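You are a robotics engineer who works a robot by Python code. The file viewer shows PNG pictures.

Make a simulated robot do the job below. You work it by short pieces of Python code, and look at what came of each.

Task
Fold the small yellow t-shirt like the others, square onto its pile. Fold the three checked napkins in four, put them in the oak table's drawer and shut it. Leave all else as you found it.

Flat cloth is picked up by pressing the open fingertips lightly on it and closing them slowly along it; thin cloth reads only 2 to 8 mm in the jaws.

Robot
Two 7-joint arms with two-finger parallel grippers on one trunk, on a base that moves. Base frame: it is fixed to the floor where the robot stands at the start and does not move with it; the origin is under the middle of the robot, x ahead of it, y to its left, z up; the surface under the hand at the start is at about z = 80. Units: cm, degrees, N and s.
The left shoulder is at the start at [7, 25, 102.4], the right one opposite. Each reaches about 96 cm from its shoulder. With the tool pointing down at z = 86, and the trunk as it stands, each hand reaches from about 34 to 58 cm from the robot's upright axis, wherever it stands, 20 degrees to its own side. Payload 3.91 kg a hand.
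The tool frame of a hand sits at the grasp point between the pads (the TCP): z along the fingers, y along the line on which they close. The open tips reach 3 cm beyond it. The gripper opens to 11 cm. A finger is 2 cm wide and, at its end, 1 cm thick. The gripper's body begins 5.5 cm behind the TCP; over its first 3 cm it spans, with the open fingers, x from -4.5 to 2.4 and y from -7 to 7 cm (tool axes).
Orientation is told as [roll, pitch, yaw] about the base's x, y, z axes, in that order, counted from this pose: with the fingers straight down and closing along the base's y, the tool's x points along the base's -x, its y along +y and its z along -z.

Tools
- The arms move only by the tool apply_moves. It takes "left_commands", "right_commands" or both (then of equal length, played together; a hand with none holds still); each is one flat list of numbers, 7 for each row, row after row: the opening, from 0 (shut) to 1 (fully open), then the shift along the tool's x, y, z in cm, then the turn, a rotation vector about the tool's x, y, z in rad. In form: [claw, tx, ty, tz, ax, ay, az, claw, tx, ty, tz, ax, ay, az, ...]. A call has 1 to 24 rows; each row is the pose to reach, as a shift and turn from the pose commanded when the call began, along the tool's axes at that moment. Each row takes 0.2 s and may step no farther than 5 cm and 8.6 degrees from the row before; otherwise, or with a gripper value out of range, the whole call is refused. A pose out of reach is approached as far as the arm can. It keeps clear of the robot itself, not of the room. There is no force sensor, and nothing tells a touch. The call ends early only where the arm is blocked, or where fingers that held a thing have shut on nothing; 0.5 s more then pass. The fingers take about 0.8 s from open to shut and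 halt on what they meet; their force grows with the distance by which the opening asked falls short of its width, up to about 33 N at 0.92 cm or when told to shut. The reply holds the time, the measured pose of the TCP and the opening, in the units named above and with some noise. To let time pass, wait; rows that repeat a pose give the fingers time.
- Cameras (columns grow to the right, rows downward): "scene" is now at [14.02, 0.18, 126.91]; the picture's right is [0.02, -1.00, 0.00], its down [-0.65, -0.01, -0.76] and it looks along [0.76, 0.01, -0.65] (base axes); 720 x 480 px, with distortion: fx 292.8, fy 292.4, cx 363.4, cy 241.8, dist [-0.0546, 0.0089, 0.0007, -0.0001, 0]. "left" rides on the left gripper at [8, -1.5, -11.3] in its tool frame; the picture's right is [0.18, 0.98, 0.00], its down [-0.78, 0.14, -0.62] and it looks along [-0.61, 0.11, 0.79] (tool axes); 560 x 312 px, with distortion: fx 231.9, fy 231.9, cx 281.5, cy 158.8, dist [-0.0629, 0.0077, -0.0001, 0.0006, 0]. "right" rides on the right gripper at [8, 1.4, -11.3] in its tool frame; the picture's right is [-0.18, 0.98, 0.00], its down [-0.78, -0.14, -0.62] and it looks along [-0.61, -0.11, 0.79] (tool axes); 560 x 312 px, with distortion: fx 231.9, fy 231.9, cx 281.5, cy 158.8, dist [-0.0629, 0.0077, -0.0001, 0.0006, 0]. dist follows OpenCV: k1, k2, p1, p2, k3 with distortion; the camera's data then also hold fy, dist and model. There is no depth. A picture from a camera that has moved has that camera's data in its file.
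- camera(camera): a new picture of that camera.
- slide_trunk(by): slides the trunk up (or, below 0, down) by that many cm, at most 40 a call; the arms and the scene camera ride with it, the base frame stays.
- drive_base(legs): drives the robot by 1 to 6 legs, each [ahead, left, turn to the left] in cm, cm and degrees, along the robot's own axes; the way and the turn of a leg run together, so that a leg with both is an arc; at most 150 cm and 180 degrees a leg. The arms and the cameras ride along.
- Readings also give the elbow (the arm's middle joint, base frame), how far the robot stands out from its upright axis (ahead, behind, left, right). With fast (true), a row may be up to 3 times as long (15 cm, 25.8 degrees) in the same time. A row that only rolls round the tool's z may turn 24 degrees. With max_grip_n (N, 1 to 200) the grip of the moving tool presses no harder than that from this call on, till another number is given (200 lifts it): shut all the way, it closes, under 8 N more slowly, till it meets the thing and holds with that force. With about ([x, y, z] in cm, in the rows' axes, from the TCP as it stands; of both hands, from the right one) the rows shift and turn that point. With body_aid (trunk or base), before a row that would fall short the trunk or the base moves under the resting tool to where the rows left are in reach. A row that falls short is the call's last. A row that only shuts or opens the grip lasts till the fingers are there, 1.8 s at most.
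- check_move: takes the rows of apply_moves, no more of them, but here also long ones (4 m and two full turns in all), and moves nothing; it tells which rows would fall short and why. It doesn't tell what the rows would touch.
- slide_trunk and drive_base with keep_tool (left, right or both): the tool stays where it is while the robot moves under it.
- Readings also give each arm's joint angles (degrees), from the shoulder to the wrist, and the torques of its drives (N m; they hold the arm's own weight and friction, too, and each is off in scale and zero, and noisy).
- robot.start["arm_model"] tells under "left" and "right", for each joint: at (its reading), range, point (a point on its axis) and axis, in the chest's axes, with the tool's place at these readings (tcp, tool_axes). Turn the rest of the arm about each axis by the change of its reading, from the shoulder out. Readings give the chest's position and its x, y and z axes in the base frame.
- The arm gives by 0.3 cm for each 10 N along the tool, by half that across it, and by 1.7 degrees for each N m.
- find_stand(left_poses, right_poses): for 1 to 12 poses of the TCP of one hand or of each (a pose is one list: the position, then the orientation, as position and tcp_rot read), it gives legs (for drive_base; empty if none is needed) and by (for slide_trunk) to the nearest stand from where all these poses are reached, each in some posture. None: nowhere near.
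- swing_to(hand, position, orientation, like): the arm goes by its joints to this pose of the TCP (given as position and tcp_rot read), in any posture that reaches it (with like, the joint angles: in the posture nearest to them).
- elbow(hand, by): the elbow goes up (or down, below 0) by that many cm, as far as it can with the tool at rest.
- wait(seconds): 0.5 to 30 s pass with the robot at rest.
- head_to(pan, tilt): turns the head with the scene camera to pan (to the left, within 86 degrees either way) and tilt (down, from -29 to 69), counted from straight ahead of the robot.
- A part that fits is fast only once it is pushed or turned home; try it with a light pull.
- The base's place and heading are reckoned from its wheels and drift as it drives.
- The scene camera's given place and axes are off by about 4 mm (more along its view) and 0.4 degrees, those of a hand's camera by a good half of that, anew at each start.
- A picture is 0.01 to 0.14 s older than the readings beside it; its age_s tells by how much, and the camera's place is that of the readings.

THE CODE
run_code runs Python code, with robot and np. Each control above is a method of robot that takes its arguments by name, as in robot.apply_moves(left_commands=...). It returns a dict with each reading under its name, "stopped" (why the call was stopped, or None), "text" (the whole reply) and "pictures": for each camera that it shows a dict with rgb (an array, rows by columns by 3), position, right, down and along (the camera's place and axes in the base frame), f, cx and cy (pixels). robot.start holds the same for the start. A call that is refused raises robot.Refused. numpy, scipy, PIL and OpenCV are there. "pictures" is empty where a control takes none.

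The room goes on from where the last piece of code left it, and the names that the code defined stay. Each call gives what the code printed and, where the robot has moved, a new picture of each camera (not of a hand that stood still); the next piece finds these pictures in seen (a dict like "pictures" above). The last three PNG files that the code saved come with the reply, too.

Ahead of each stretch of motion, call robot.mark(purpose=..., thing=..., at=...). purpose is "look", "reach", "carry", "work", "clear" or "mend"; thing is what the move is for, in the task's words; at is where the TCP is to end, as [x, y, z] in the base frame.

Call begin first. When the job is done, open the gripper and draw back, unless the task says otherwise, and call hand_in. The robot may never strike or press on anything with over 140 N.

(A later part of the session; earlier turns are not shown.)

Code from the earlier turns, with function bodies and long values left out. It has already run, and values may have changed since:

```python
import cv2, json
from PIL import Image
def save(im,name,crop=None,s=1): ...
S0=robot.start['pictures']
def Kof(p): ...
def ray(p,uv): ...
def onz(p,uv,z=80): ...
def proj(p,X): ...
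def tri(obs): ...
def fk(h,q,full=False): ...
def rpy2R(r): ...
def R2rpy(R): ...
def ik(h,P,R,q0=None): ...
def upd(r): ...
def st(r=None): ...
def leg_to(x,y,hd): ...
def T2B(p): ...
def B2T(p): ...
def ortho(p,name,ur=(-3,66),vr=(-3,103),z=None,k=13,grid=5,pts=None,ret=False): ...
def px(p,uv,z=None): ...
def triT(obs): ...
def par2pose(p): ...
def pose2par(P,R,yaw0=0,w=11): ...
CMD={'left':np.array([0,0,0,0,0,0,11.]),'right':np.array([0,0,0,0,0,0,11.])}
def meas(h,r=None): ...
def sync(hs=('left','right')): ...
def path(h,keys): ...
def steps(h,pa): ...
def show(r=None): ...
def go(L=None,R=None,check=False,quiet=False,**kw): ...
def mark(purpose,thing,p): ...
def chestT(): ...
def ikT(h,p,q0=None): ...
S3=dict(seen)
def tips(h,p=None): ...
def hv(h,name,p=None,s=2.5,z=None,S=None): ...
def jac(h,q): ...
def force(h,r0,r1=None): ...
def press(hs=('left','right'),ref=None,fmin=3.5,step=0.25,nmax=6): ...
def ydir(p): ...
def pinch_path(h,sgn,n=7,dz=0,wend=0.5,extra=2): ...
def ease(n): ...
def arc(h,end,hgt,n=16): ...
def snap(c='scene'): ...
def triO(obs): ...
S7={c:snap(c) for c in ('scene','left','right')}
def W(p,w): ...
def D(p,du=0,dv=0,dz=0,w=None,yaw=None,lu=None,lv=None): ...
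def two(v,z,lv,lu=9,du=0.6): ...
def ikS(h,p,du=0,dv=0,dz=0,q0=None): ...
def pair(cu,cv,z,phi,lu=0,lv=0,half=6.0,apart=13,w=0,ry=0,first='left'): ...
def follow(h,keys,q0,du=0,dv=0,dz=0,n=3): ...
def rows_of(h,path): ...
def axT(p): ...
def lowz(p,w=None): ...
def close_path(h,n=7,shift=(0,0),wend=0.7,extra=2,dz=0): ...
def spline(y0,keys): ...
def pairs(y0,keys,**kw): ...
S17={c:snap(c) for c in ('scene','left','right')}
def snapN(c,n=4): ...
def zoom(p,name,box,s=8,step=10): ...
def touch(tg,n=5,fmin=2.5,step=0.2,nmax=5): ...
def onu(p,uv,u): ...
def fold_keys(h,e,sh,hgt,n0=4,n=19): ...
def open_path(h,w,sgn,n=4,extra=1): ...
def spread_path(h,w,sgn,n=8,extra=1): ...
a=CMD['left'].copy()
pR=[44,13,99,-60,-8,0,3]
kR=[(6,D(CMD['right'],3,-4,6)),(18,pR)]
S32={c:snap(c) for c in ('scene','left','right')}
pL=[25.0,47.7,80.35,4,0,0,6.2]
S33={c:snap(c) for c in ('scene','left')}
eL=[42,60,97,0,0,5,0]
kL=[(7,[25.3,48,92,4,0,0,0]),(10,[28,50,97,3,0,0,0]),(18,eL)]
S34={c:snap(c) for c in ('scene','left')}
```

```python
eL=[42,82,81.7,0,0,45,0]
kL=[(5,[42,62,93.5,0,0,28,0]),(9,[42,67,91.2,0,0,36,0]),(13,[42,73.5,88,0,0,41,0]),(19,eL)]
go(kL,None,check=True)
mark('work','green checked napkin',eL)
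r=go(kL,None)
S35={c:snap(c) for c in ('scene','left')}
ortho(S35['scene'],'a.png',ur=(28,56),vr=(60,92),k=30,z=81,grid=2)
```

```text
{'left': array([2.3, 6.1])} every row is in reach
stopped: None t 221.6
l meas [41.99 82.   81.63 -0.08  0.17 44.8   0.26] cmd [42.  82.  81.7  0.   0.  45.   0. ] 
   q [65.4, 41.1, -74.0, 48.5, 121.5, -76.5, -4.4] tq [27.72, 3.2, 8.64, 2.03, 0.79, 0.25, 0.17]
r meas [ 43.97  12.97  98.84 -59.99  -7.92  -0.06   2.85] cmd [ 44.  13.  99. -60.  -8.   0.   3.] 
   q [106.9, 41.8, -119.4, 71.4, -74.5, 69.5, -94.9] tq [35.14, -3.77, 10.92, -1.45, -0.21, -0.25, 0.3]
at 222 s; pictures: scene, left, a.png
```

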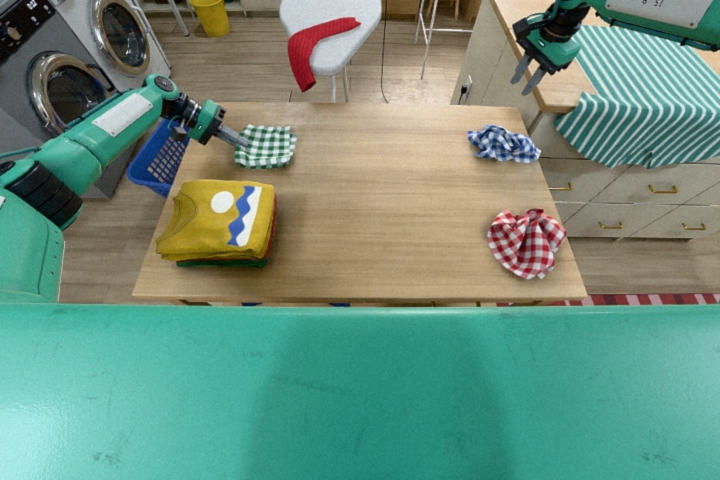

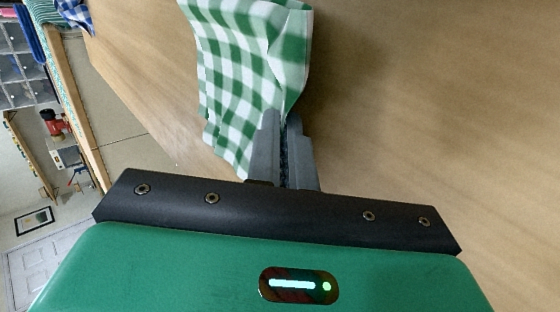

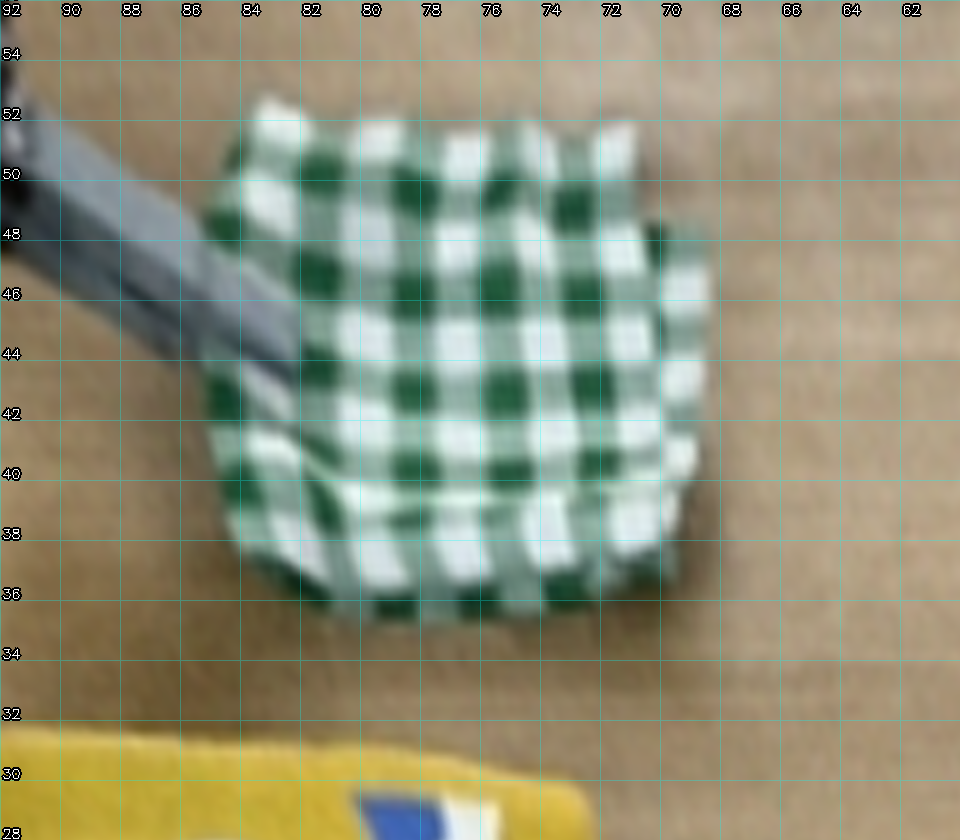

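```python
a=CMD['left'].copy()
mark('clear','green checked napkin',[38,70,98,-30,0,5,3])
kL=[(2,D(a,0,-0.7,0.7,w=2.0)),(3,D(a,0,-0.8,0.8,w=2.4)),(7,D(a,0,3.6,2.8,w=2.6)),(11,[41,83,92,-8,0,28,3]),(17,[37,68,98,-40,0,5,3])]
r=go(kL,None,quiet=True)
S36={c:snap(c) for c in ('scene','left','right')}
ortho(S36['scene'],'a.png',ur=(28,56),vr=(60,92),k=25,z=81,grid=2)
zoom(S36['right'],'b.png',(190,0,335,145),8); zoom(S36['scene'],'c.png',(458,115,548,175),13)
```

```text
at 226 s; pictures: scene, left, a.png, b.png, c.png
```

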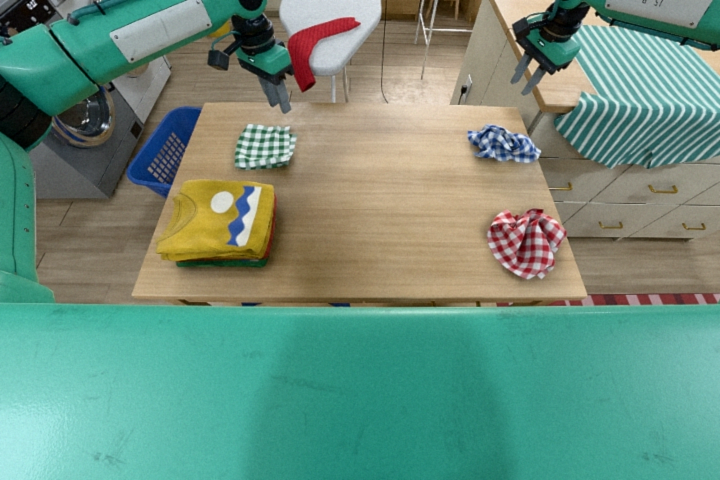

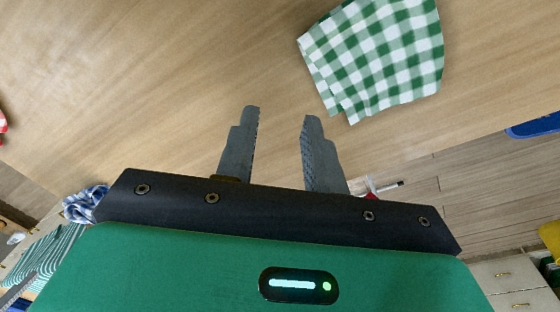

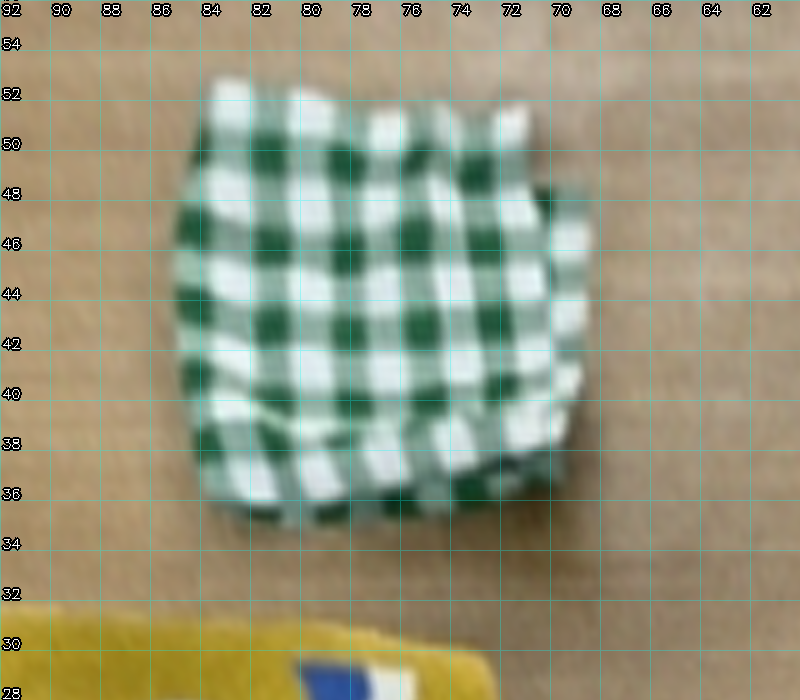

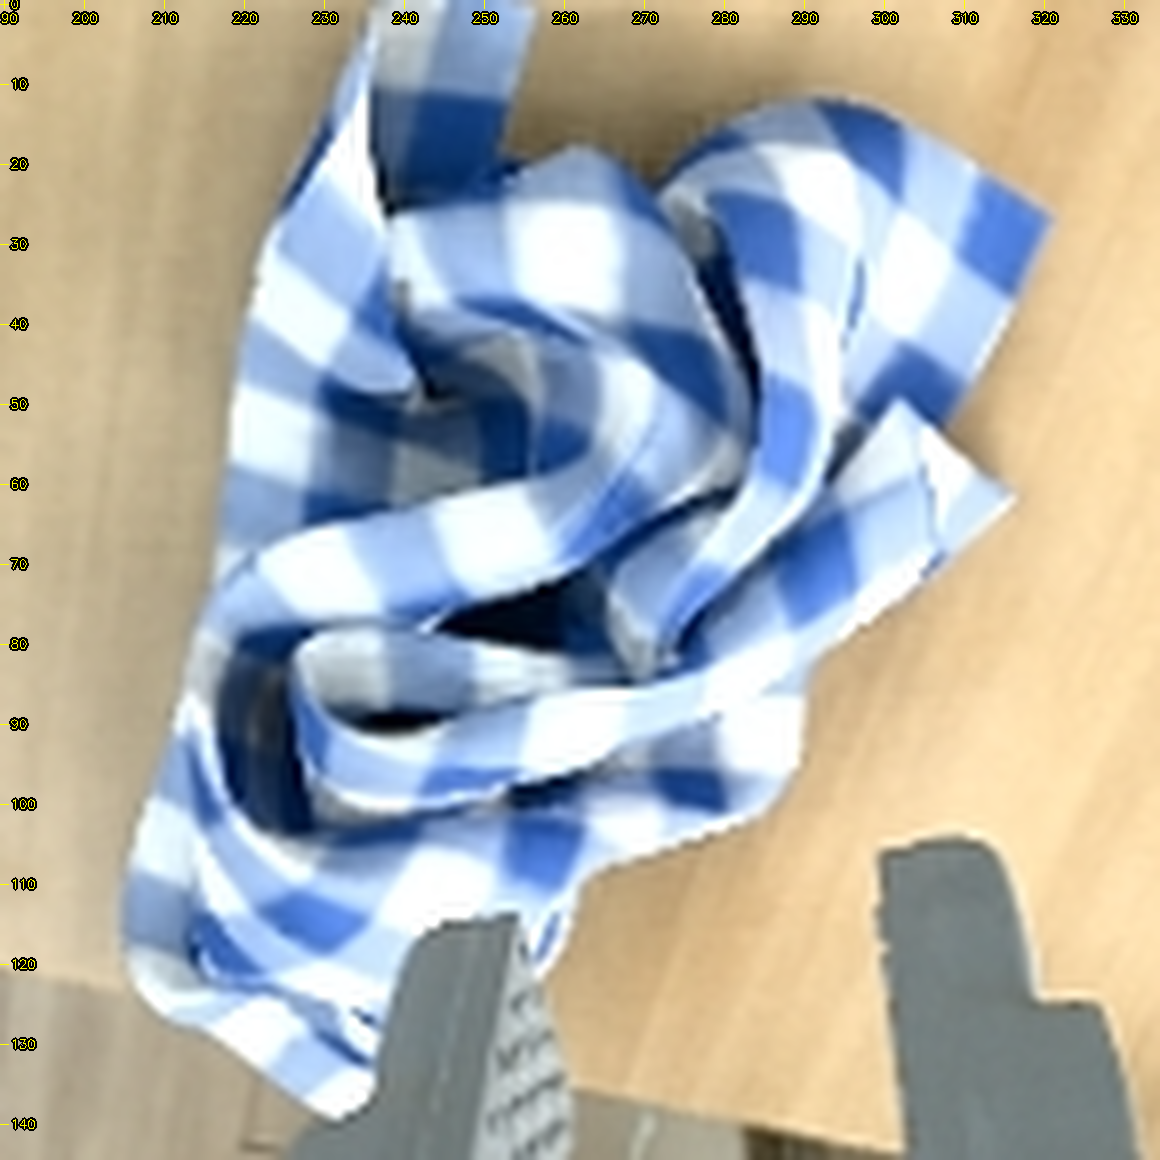

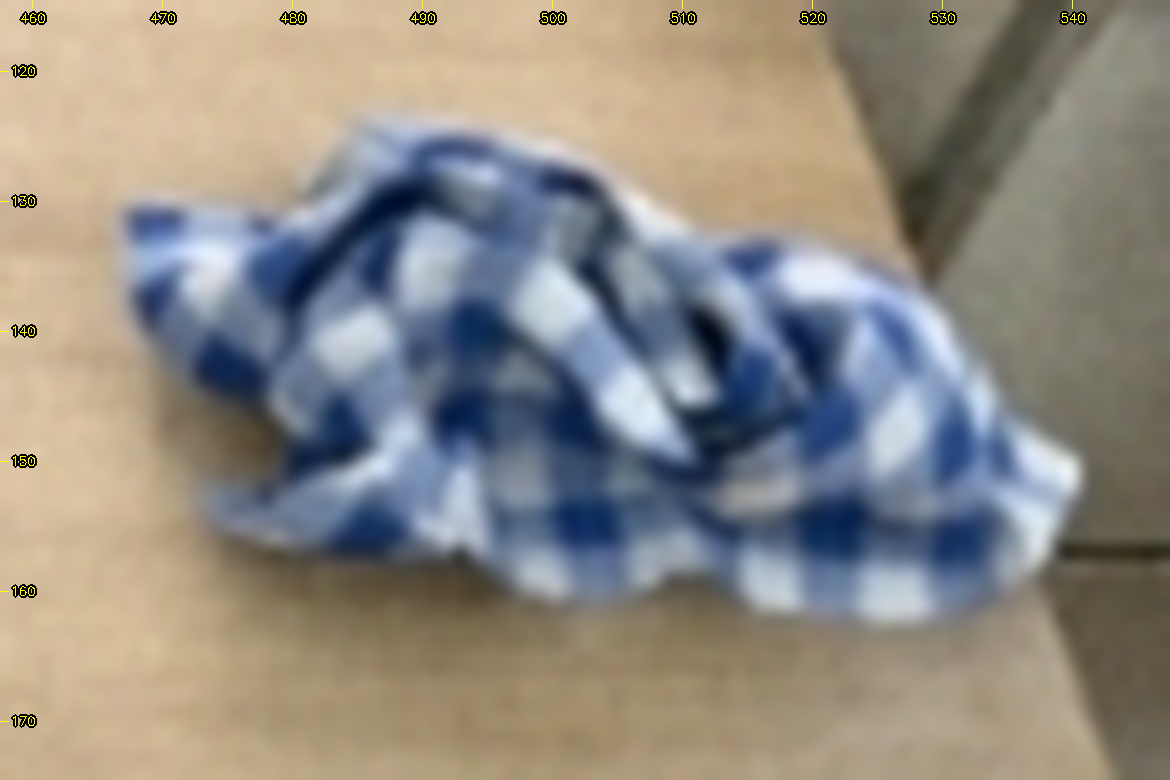

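```python
zoom(S3['right'],'a.png',(205,130,310,195),11); zoom(S7['right'],'b.png',(350,120,500,215),8)
Rp,Sp=S36['right'],S36['scene']
print('C1',triT([(Rp,(321,26)),(Sp,(467,130.5))]))
print('C2',triT([(Rp,(316,61.5)),(Sp,(486,124))]))
print('C4',triT([(Rp,(233,139)),(Sp,(541,151))]))
print('C4b',triT([(S3['right'],(215.5,163)),(S3['scene'],(508,153))]))
print('C3',triT([(S3['right'],(297.5,175)),(S3['scene'],(443,157))]))
print('counter corner',triT([(S0['scene'],(554,178)),(S3['scene'],(511,109))]),triT([(S17['scene'],(588,110)),(S3['scene'],(511,109))]))
```

```text
C1 (array([49.79, 18.57, 81.86]), array([0.37, 0.37]))
C2 (array([49.67, 14.56, 84.75]), array([0.2, 0.2]))
C4 (array([43.12, -1.64, 81.25]), array([0.21, 0.21]))
C4b (array([37.5 ,  1.69, 86.52]), array([0.56, 0.56]))
C3 (array([43.95, 18.07, 82.22]), array([2.92, 2.92]))
counter corner (array([51.95, -1.04, 89.45]), array([0.08, 0.08])) (array([59.08, -5.33, 83.97]), array([0.08, 0.08]))
at 226 s; pictures: a.png, b.png
```

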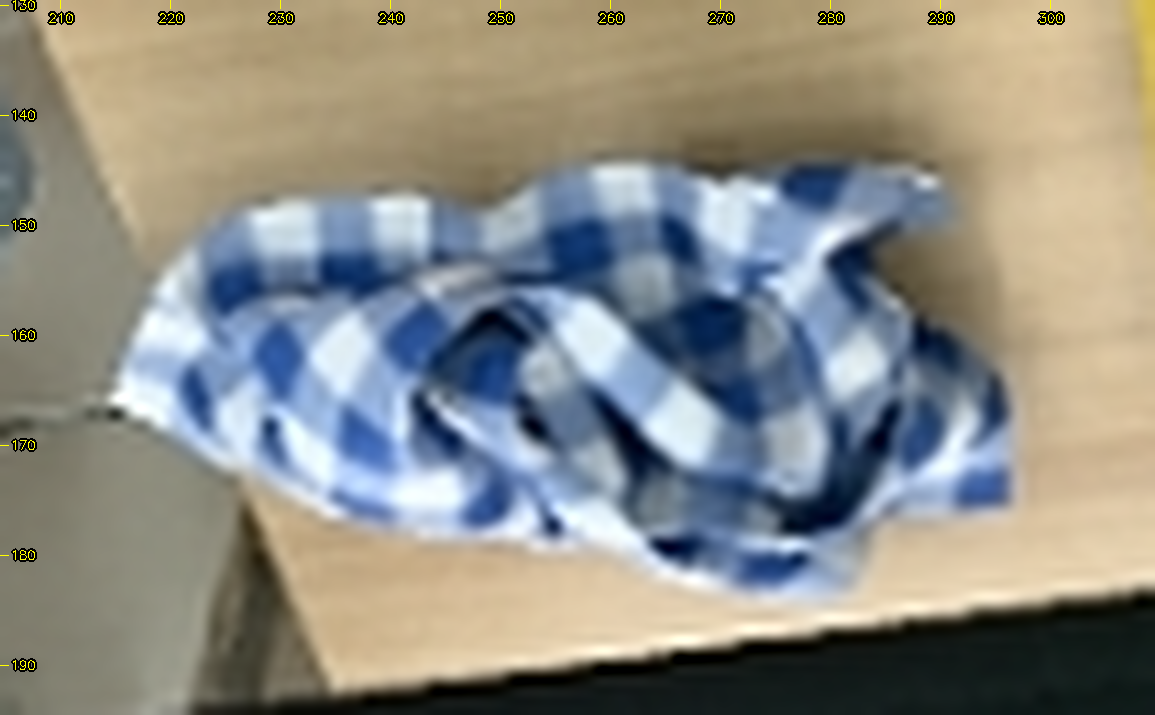

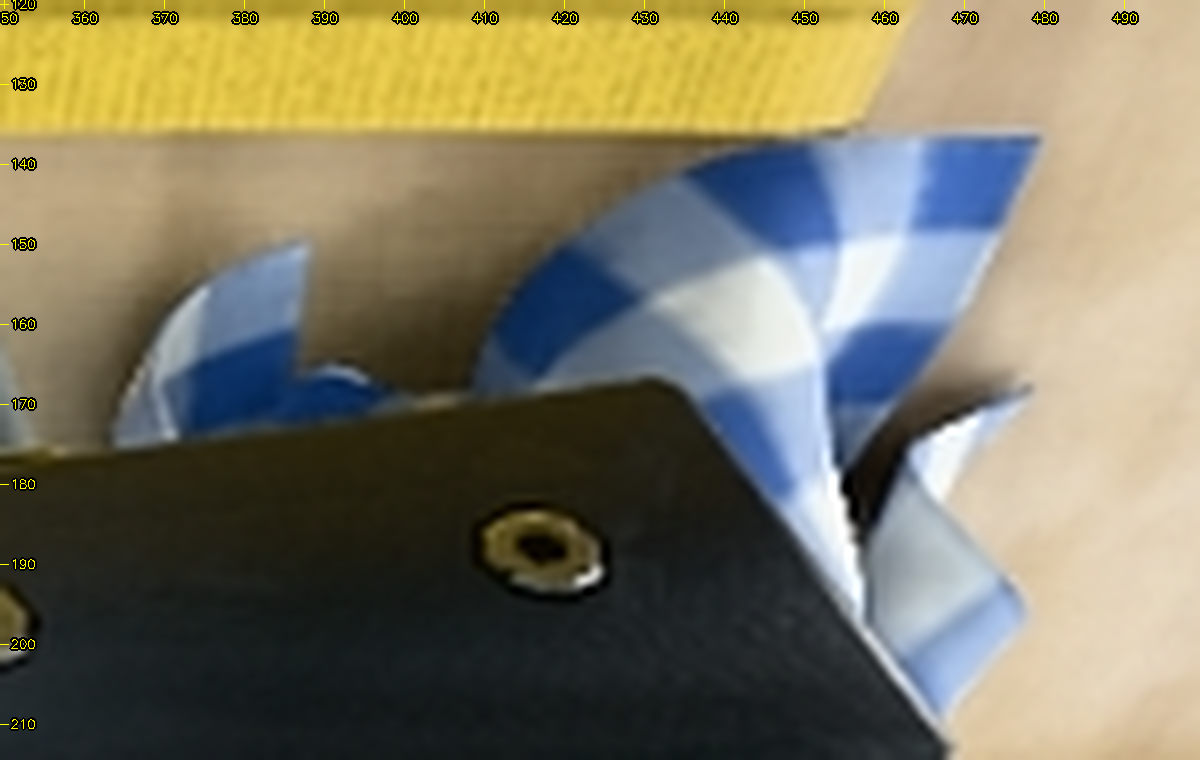

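```python
mark('reach','blue checked napkin',D(CMD['left'],0,-19))
r=upd(robot.drive_base(legs=[[0,-19,0]],keep_tool='right')); sync(); show(); print(chestT(),B2T(r['robot x, y, heading']),r['chest axes'])
S37={c:snap(c) for c in ('scene','left','right')}
zoom(S37['scene'],'a.png',(390,90,540,180),9)
ortho(S37['scene'],'b.png',ur=(-3,66),vr=(-20,103),k=11)
```

```text
stopped: None t 230.3
l meas [ 36.79  49.59  97.98 -39.72   0.19   4.77   2.94] cmd [ 36.79  49.59  97.98 -39.72   0.19   4.77   3.  ] 
   q [87.9, 37.3, -86.4, 84.4, 91.2, -88.6, 7.2] tq [28.11, -1.06, 10.62, -0.48, -0.15, 0.28, 0.01]
r meas [ 44.12  13.67  98.85 -59.78  -8.01  -0.14   2.85] cmd [ 44.12  13.67  98.85 -59.78  -8.01  -0.14   3.  ] 
   q [105.9, 23.4, -116.8, 72.6, -75.4, 69.8, -75.0] tq [38.01, -0.82, 10.58, -1.71, -0.16, -0.38, 0.28]
[-29.75  29.32 120.  ] [-30.17  29.6  -22.8 ] [[0.9217, -0.3879, -0.0047], [0.3879, 0.9217, 0.0001], [0.0043, -0.0019, 1.0]]
at 230 s; pictures: scene, right, left, a.png, b.png
```

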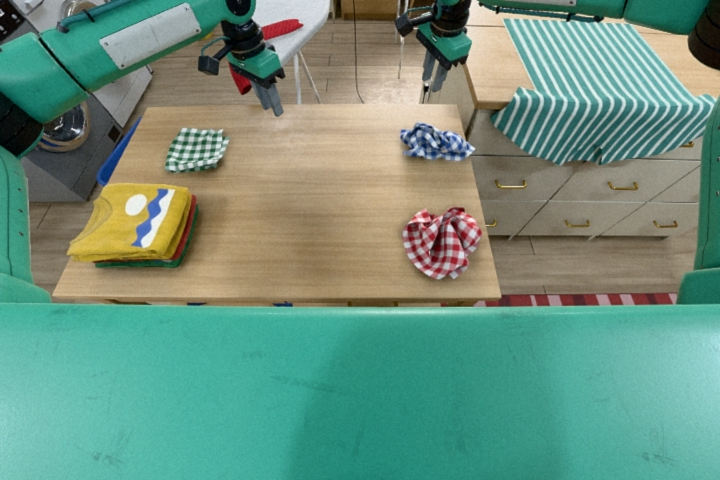

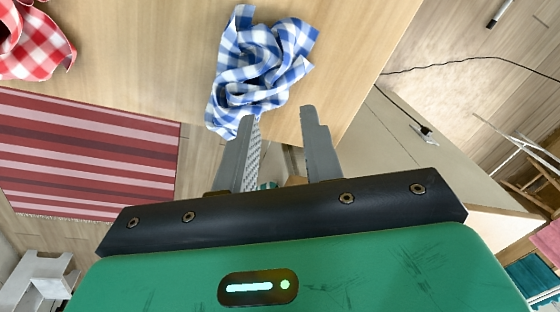

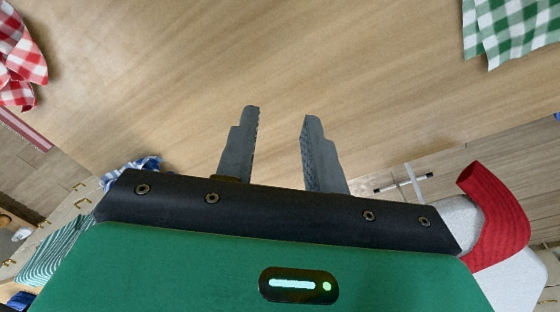

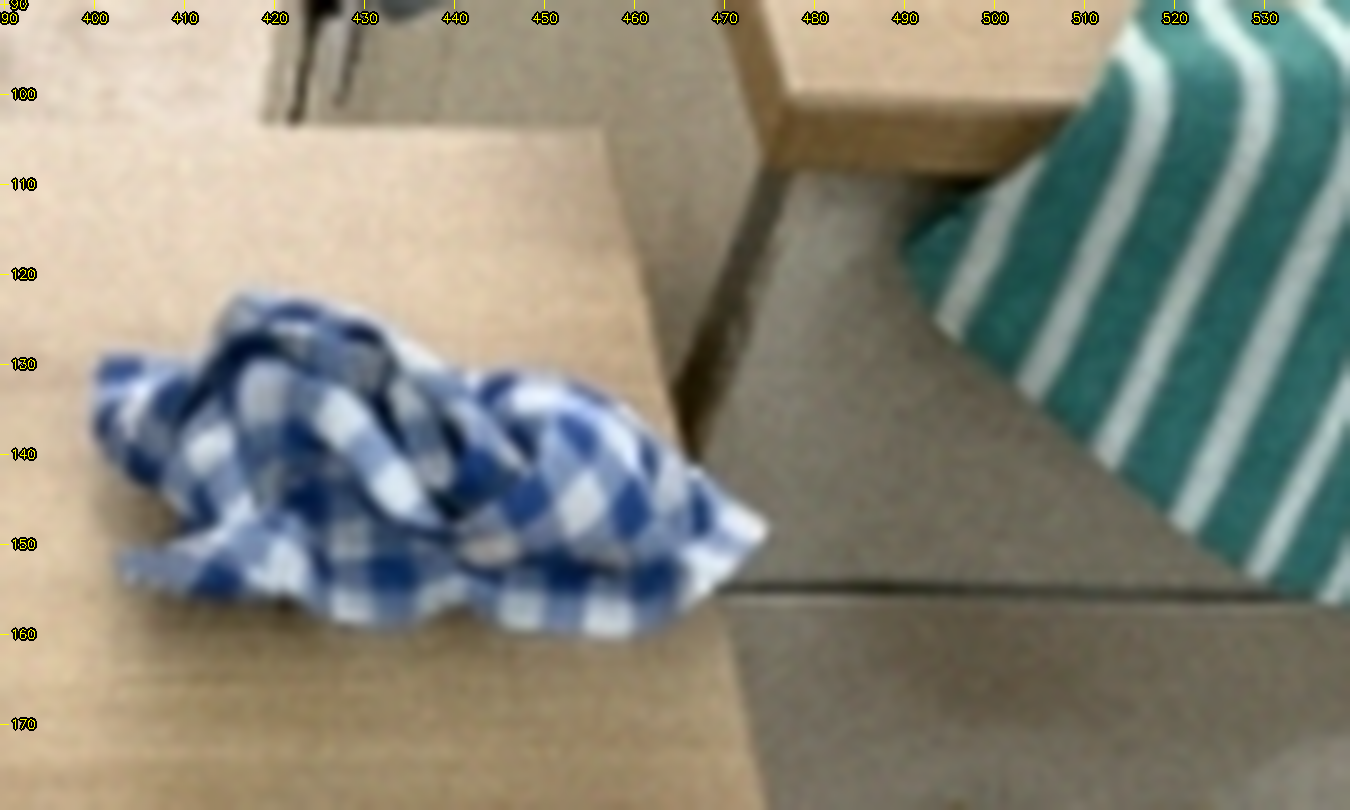

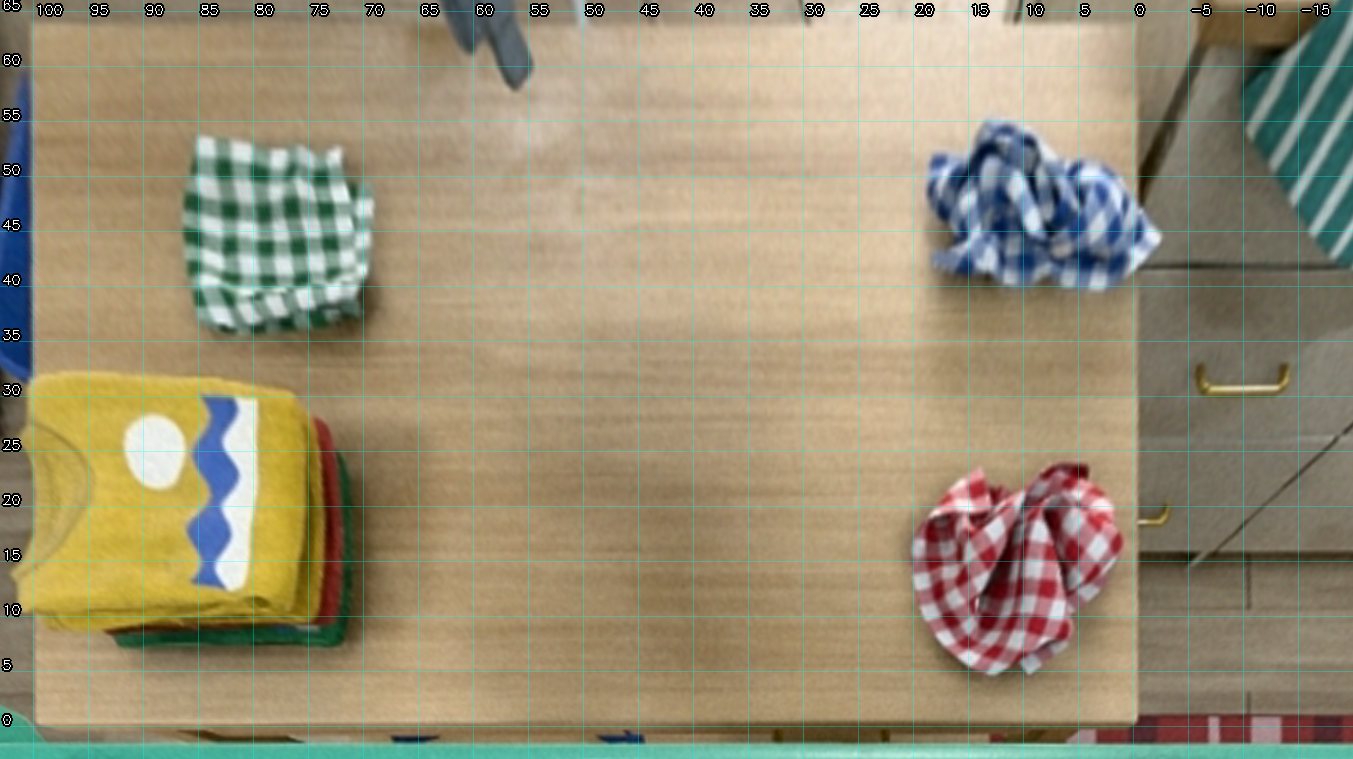

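```python
S38={c:snap(c) for c in ['scene','left','right']}
ortho(S38['scene'],'o.png',(-5,65),(-15,105),81,8,True)
save(S38['scene'],'s.png') if False else None
show()
```

```text
stopped: None t 230.3
l meas [ 36.79  49.59  97.98 -39.72   0.19   4.77   2.94] cmd [ 36.79  49.59  97.98 -39.72   0.19   4.77   3.  ] 
   q [87.9, 37.3, -86.4, 84.4, 91.2, -88.6, 7.2] tq [28.11, -1.06, 10.62, -0.48, -0.15, 0.28, 0.01]
r meas [ 44.12  13.67  98.85 -59.78  -8.01  -0.14   2.85] cmd [ 44.12  13.67  98.85 -59.78  -8.01  -0.14   3.  ] 
   q [105.9, 23.4, -116.8, 72.6, -75.4, 69.8, -75.0] tq [38.01, -0.82, 10.58, -1.71, -0.16, -0.38, 0.28]
at 230 s; pictures: o.png
```

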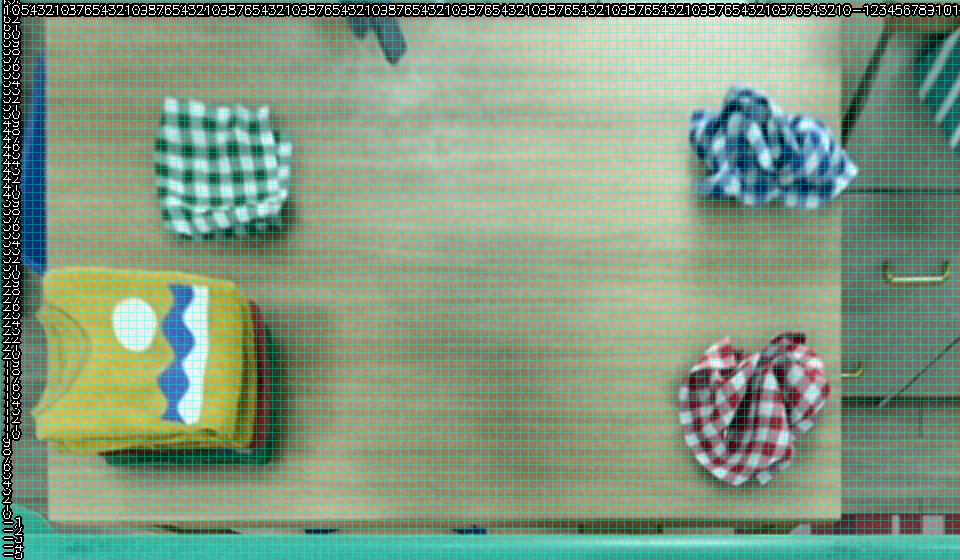

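```python
hv('right','r.png',S=S38,s=2.5); hv('left','l.png',S=S38,s=2.5)
Image.fromarray(cv2.resize(S38['scene']['rgb'],None,fx=2,fy=2,interpolation=cv2.INTER_CUBIC)).save('s.png')
```

```text
at 230 s; pictures: r.png, l.png, s.png
```

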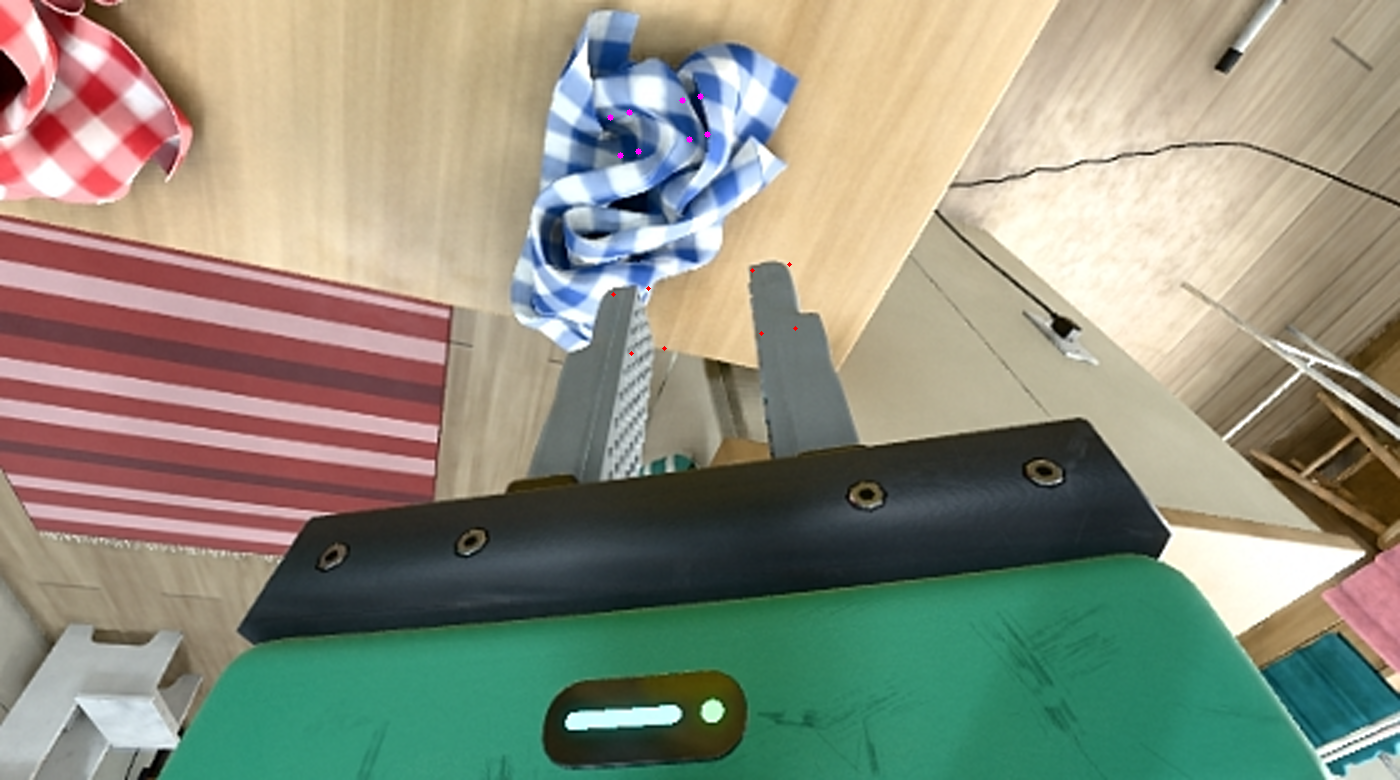

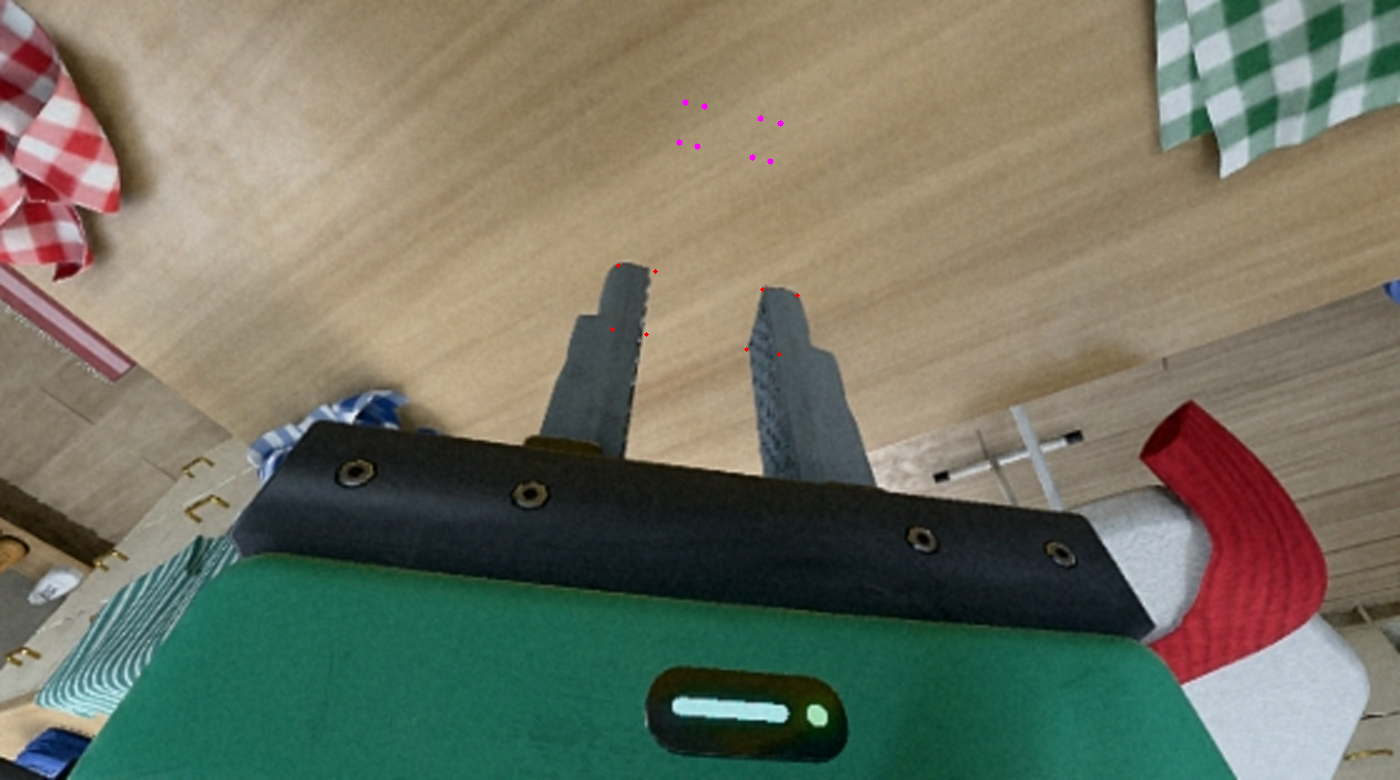

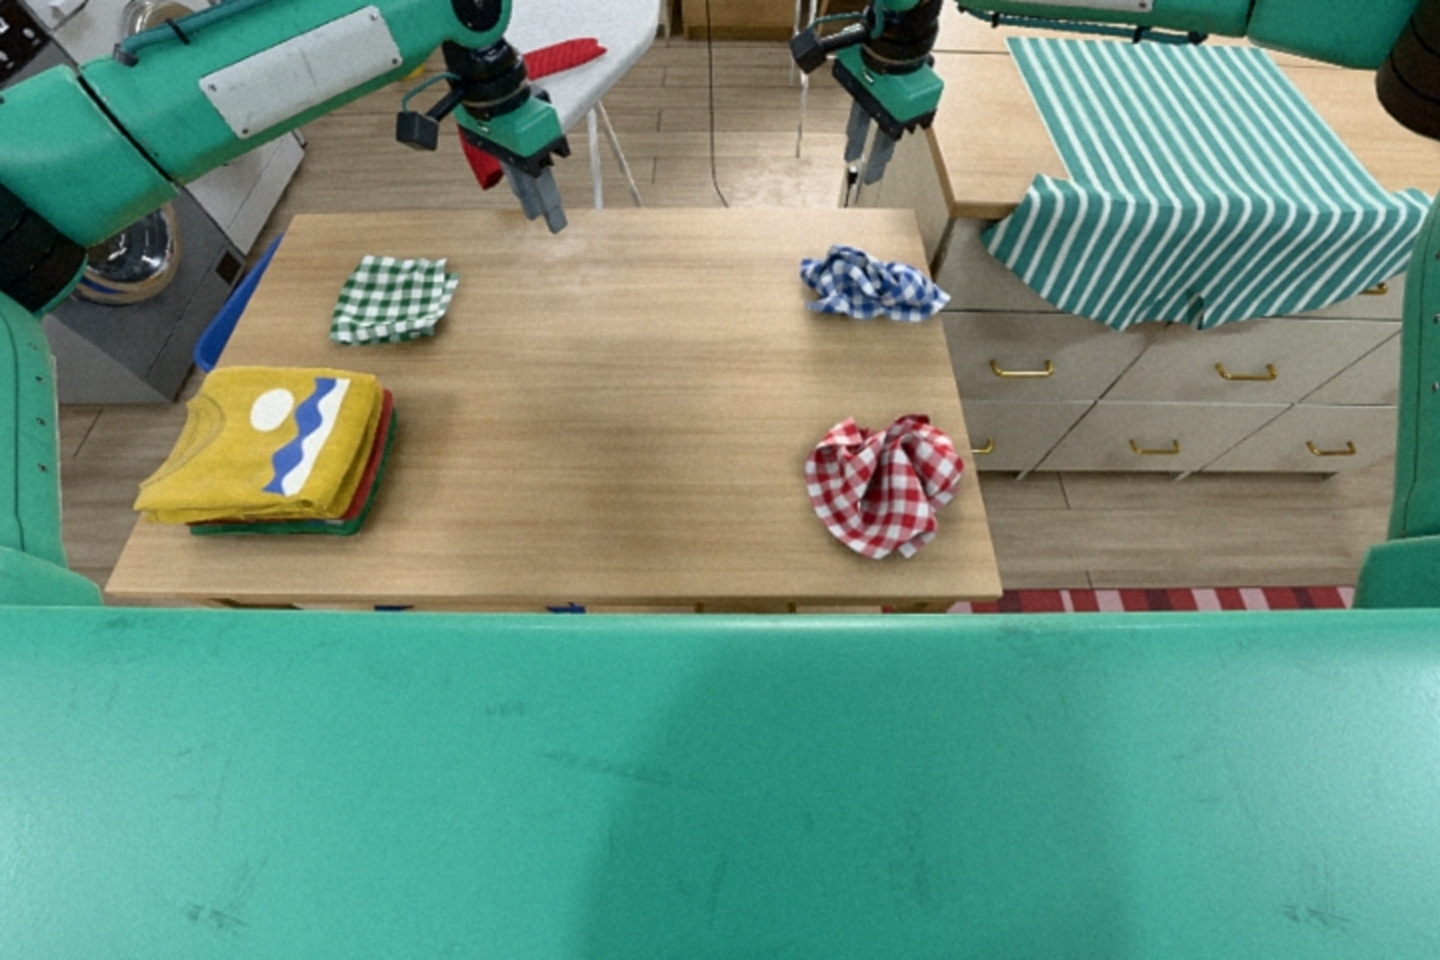

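```python
zoom(S38['right'],'a.png',(195,0,330,150),s=8)
zoom(S38['scene'],'b.png',(392,112,484,172),s=14)
ortho(S38['right'],'c.png',(33,60),(-8,26),81,34,5)
```

```text
at 230 s; pictures: a.png, b.png, c.png
```

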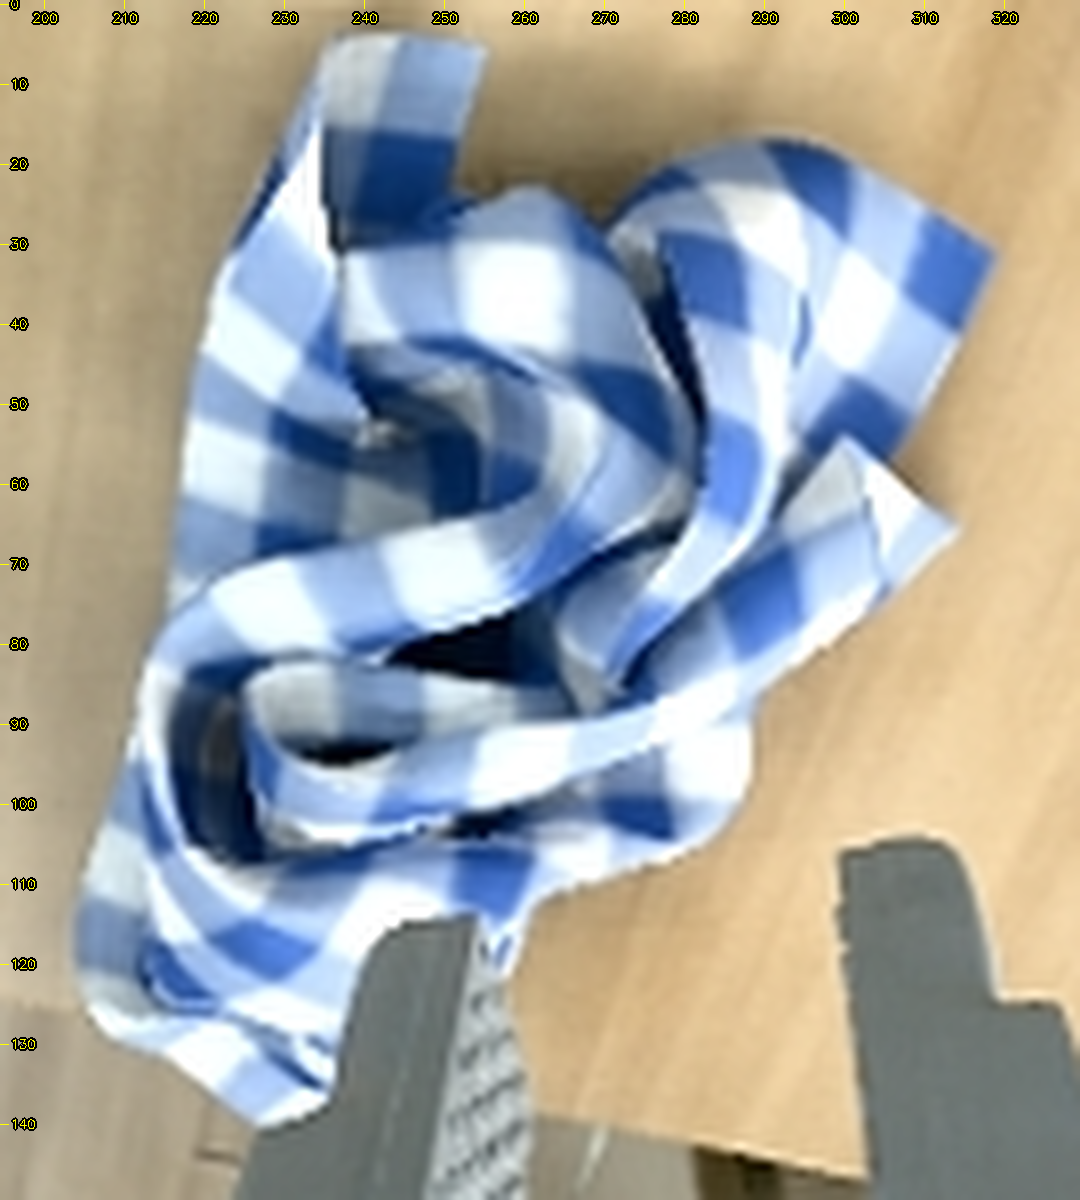

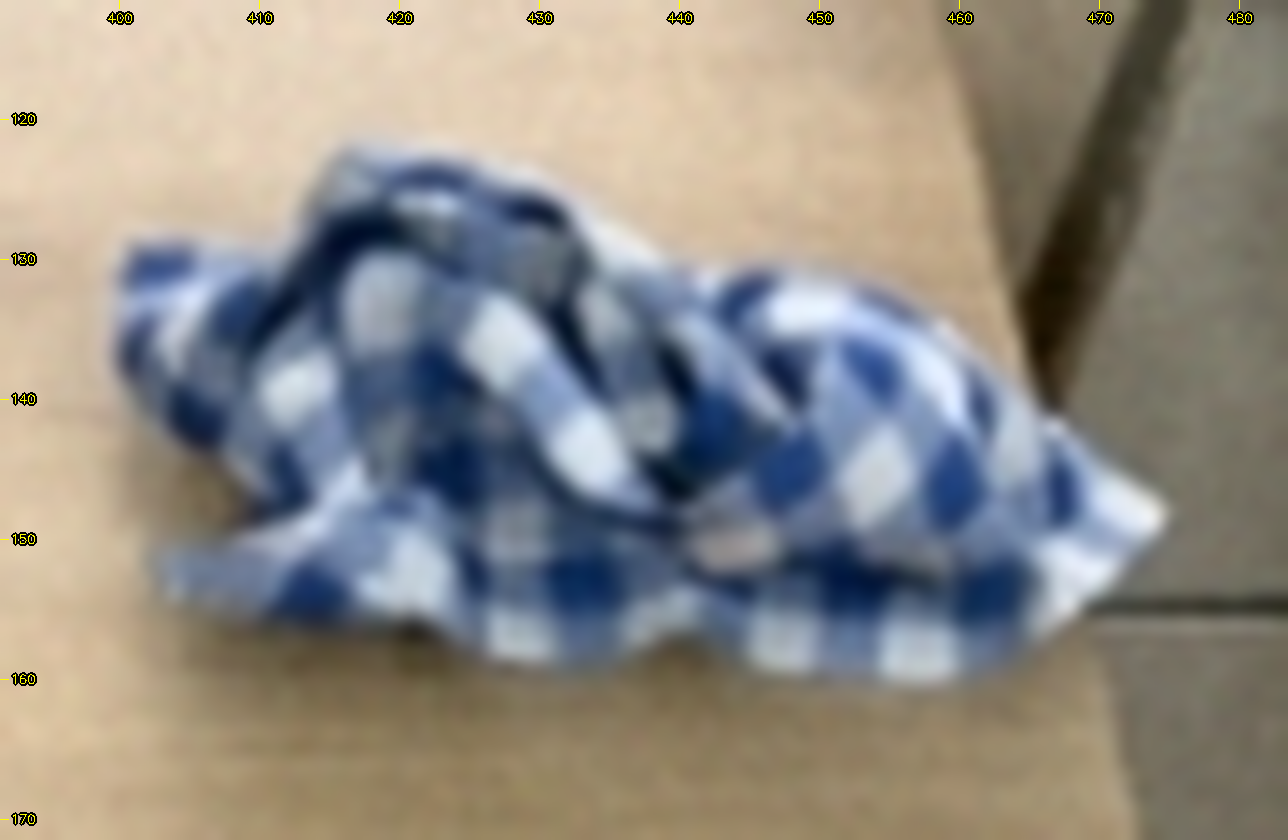

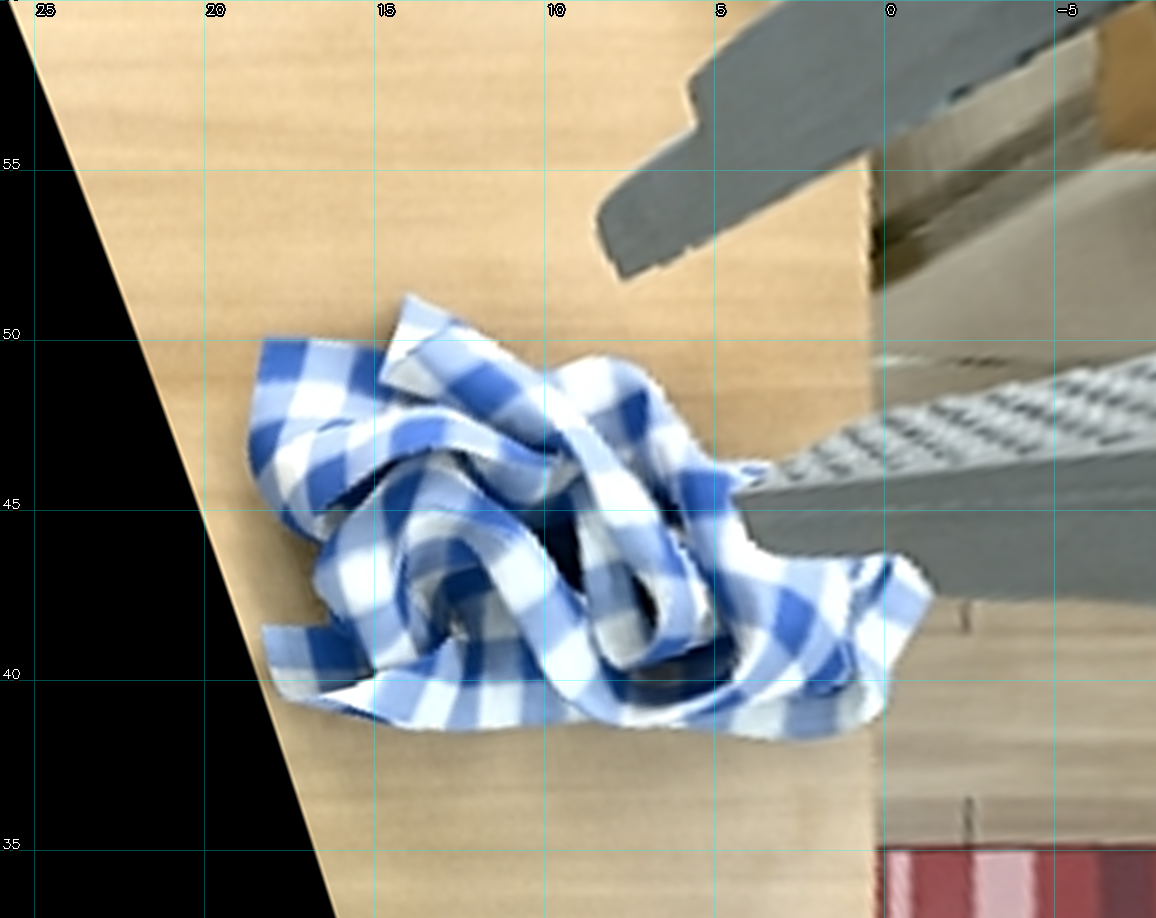

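```python
print(triT([(S38['right'],(254.5,5.5)),(S38['scene'],(402.5,151))]))
print(triT([(S38['right'],(237,4)),(S38['scene'],(403,154))]))
print(triT([(S38['right'],(318,31)),(S38['scene'],(400.5,129.5))]))
print(triT([(S38['right'],(228,140.5)),(S38['scene'],(474.5,148.5))]))
print('counter',[px(S38['scene'],(476,102),z) for z in (86,88,90,92)],[px(S38['scene'],(491,118),z) for z in (78,82,86)])
print(chestT())
for yaw in (0,-90,-180):
  for lu,lv in ((0,30),(-15,25),(-10,15),(-20,20)):
    print(yaw,lu,lv,ikT('left',[40.8,17.3,80.5,yaw,lu,lv,3]))
for yaw in (0,-20):
  for lu,lv in ((0,-35),(-10,-45),(-15,-50),(0,-50)):
    print('R',yaw,lu,lv,ikT('right',[42.3,0,81.2,yaw,lu,lv,3]))
print({k:[j['range'] for j in robot.start['arm_model'][k]['joints']] if 'joints' in robot.start['arm_model'][k] else robot.start['arm_model'][k].keys() for k in ('left','right')})
```

```text
(array([41.47, 18.5 , 81.83]), array([0.13, 0.13]))
(array([39.59, 18.34, 82.62]), array([0.37, 0.37]))
(array([49.5 , 18.54, 82.3 ]), array([0.2, 0.2]))
(array([42.68, -1.4 , 81.6 ]), array([0.35, 0.35]))
counter [array([57.29, -3.52, 86.  ]), array([54.55, -2.32, 88.  ]), array([51.81, -1.13, 90.  ]), array([49.07,  0.06, 92.  ])] [array([ 60.36, -11.67,  78.  ]), array([55.38, -9.07, 82.  ]), array([50.4 , -6.47, 86.  ])]
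[-29.75  29.32 120.  ]
0 0 30 (array([ 70.,   2., -82.,  48.,  93., -61.,  39.]), 0.0)
0 -15 25 (array([ 68.,   6., -84.,  63.,  70., -54.,  57.]), 0.0)
0 -10 15 (array([ 73.,  -0., -89.,  55.,  75., -63.,  56.]), 0.0)
0 -20 20 (array([ 68.,   5., -84.,  66.,  59., -57.,  64.]), 0.0)
-90 0 30 (array([ 69.,   2., -82.,  48.,  92., -61., -51.]), 0.0)
-90 -15 25 (array([ 72.,   6., -92.,  63.,  76., -50., -31.]), 0.0)
-90 -10 15 (array([ 75.,  -0., -93.,  55.,  79., -61., -33.]), 0.0)
-90 -20 20 (array([ 75.,   5., -96.,  66.,  68., -51., -22.]), 0.0)
-180 0 30 (array([  69.,    2.,  -81.,   48.,   92.,  -61., -141.]), 0.0)
-180 -15 25 (array([  75.,    6.,  -96.,   63.,   79.,  -47., -120.]), 0.0)
-180 -10 15 (array([  76.,   -1.,  -96.,   55.,   82.,  -60., -123.]), 0.0)
-180 -20 20 (array([  79.,    4., -104.,   66.,   73.,  -46., -110.]), 0.0)
R 0 0 -35 (array([  55.,   36.,  -48.,   57.,  -90.,   83., -170.]), 1.0)
R 0 -10 -45 (array([  44.,   38.,  -36.,   66.,  -90.,   75., -170.]), 2.8)
R 0 -15 -50 (array([  39.,   37.,  -30.,   70.,  -90.,   71., -170.]), 4.1)
R 0 0 -50 (array([  46.,   32.,  -30.,   58.,  -90.,   87., -170.]), 4.0)
R -20 0 -35 (array([  75.,   40.,  -94.,   54.,  -54.,   67., -159.]), 0.0)
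R -20 -10 -45 (array([  67.,   45.,  -85.,   59.,  -49.,   58., -167.]), 0.0)
R -20 -15 -50 (array([  58.,   46.,  -71.,   61.,  -53.,   58., -170.]), 0.0)
R -20 0 -50 (array([  67.,   38.,  -83.,   44.,  -45.,   74., -170.]), 0.0)
{'left': dict_keys(['at', 'range', 'point', 'axis', 'slides', 'tcp', 'tool_axes']), 'right': dict_keys(['at', 'range', 'point', 'axis', 'slides', 'tcp', 'tool_axes'])}
at 230 s; pictures: none, as the robot has not moved
```

```python
def back(p,d,w=None):
    p=np.array(p,float); p[:3]-=d*axT(p)[:,2]
    if w is not None: p[6]=w
    return p
gL=np.array([41.4,16.9,81.7,-180,-5,45,2.6]); gR=np.array([42.6,0.4,81.4,-27,-20,-42,2.6])
pL=back(gL,5.5); pR=back(gR,5.5)
print(pL,pR,lowz(gL),lowz(gR))
print(ikT('left',pL),ikT('left',gL),ikT('right',pR),ikT('right',gR))
KL=[(9,[39.5,33,93,-115,-3,27,2.6]),(18,pL)]
KR=[(9,[41.5,2,93,-42,-15,-24,2.6]),(18,pR)]
go(KL,KR,check=True)
```

```text
[  40.97   20.78   85.57 -180.     -5.     45.      2.6 ] [ 40.88  -3.2   85.18 -27.   -20.   -42.     2.6 ] 79.99734461060893 79.7122613096917
(array([  64.,   13.,  -72.,   64.,   95.,  -54., -144.]), 0.0) (array([  63.,    7.,  -73.,   55.,   94.,  -52., -148.]), 0.0) (array([  70.,   55.,  -88.,   74.,  -52.,   47., -158.]), 0.0) (array([  66.,   49.,  -86.,   69.,  -54.,   44., -158.]), 0.0)
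{'left': array([ 2.5, 11.6]), 'right': array([2.2, 4.4])} every row is in reach
at 230 s; pictures: scene
```

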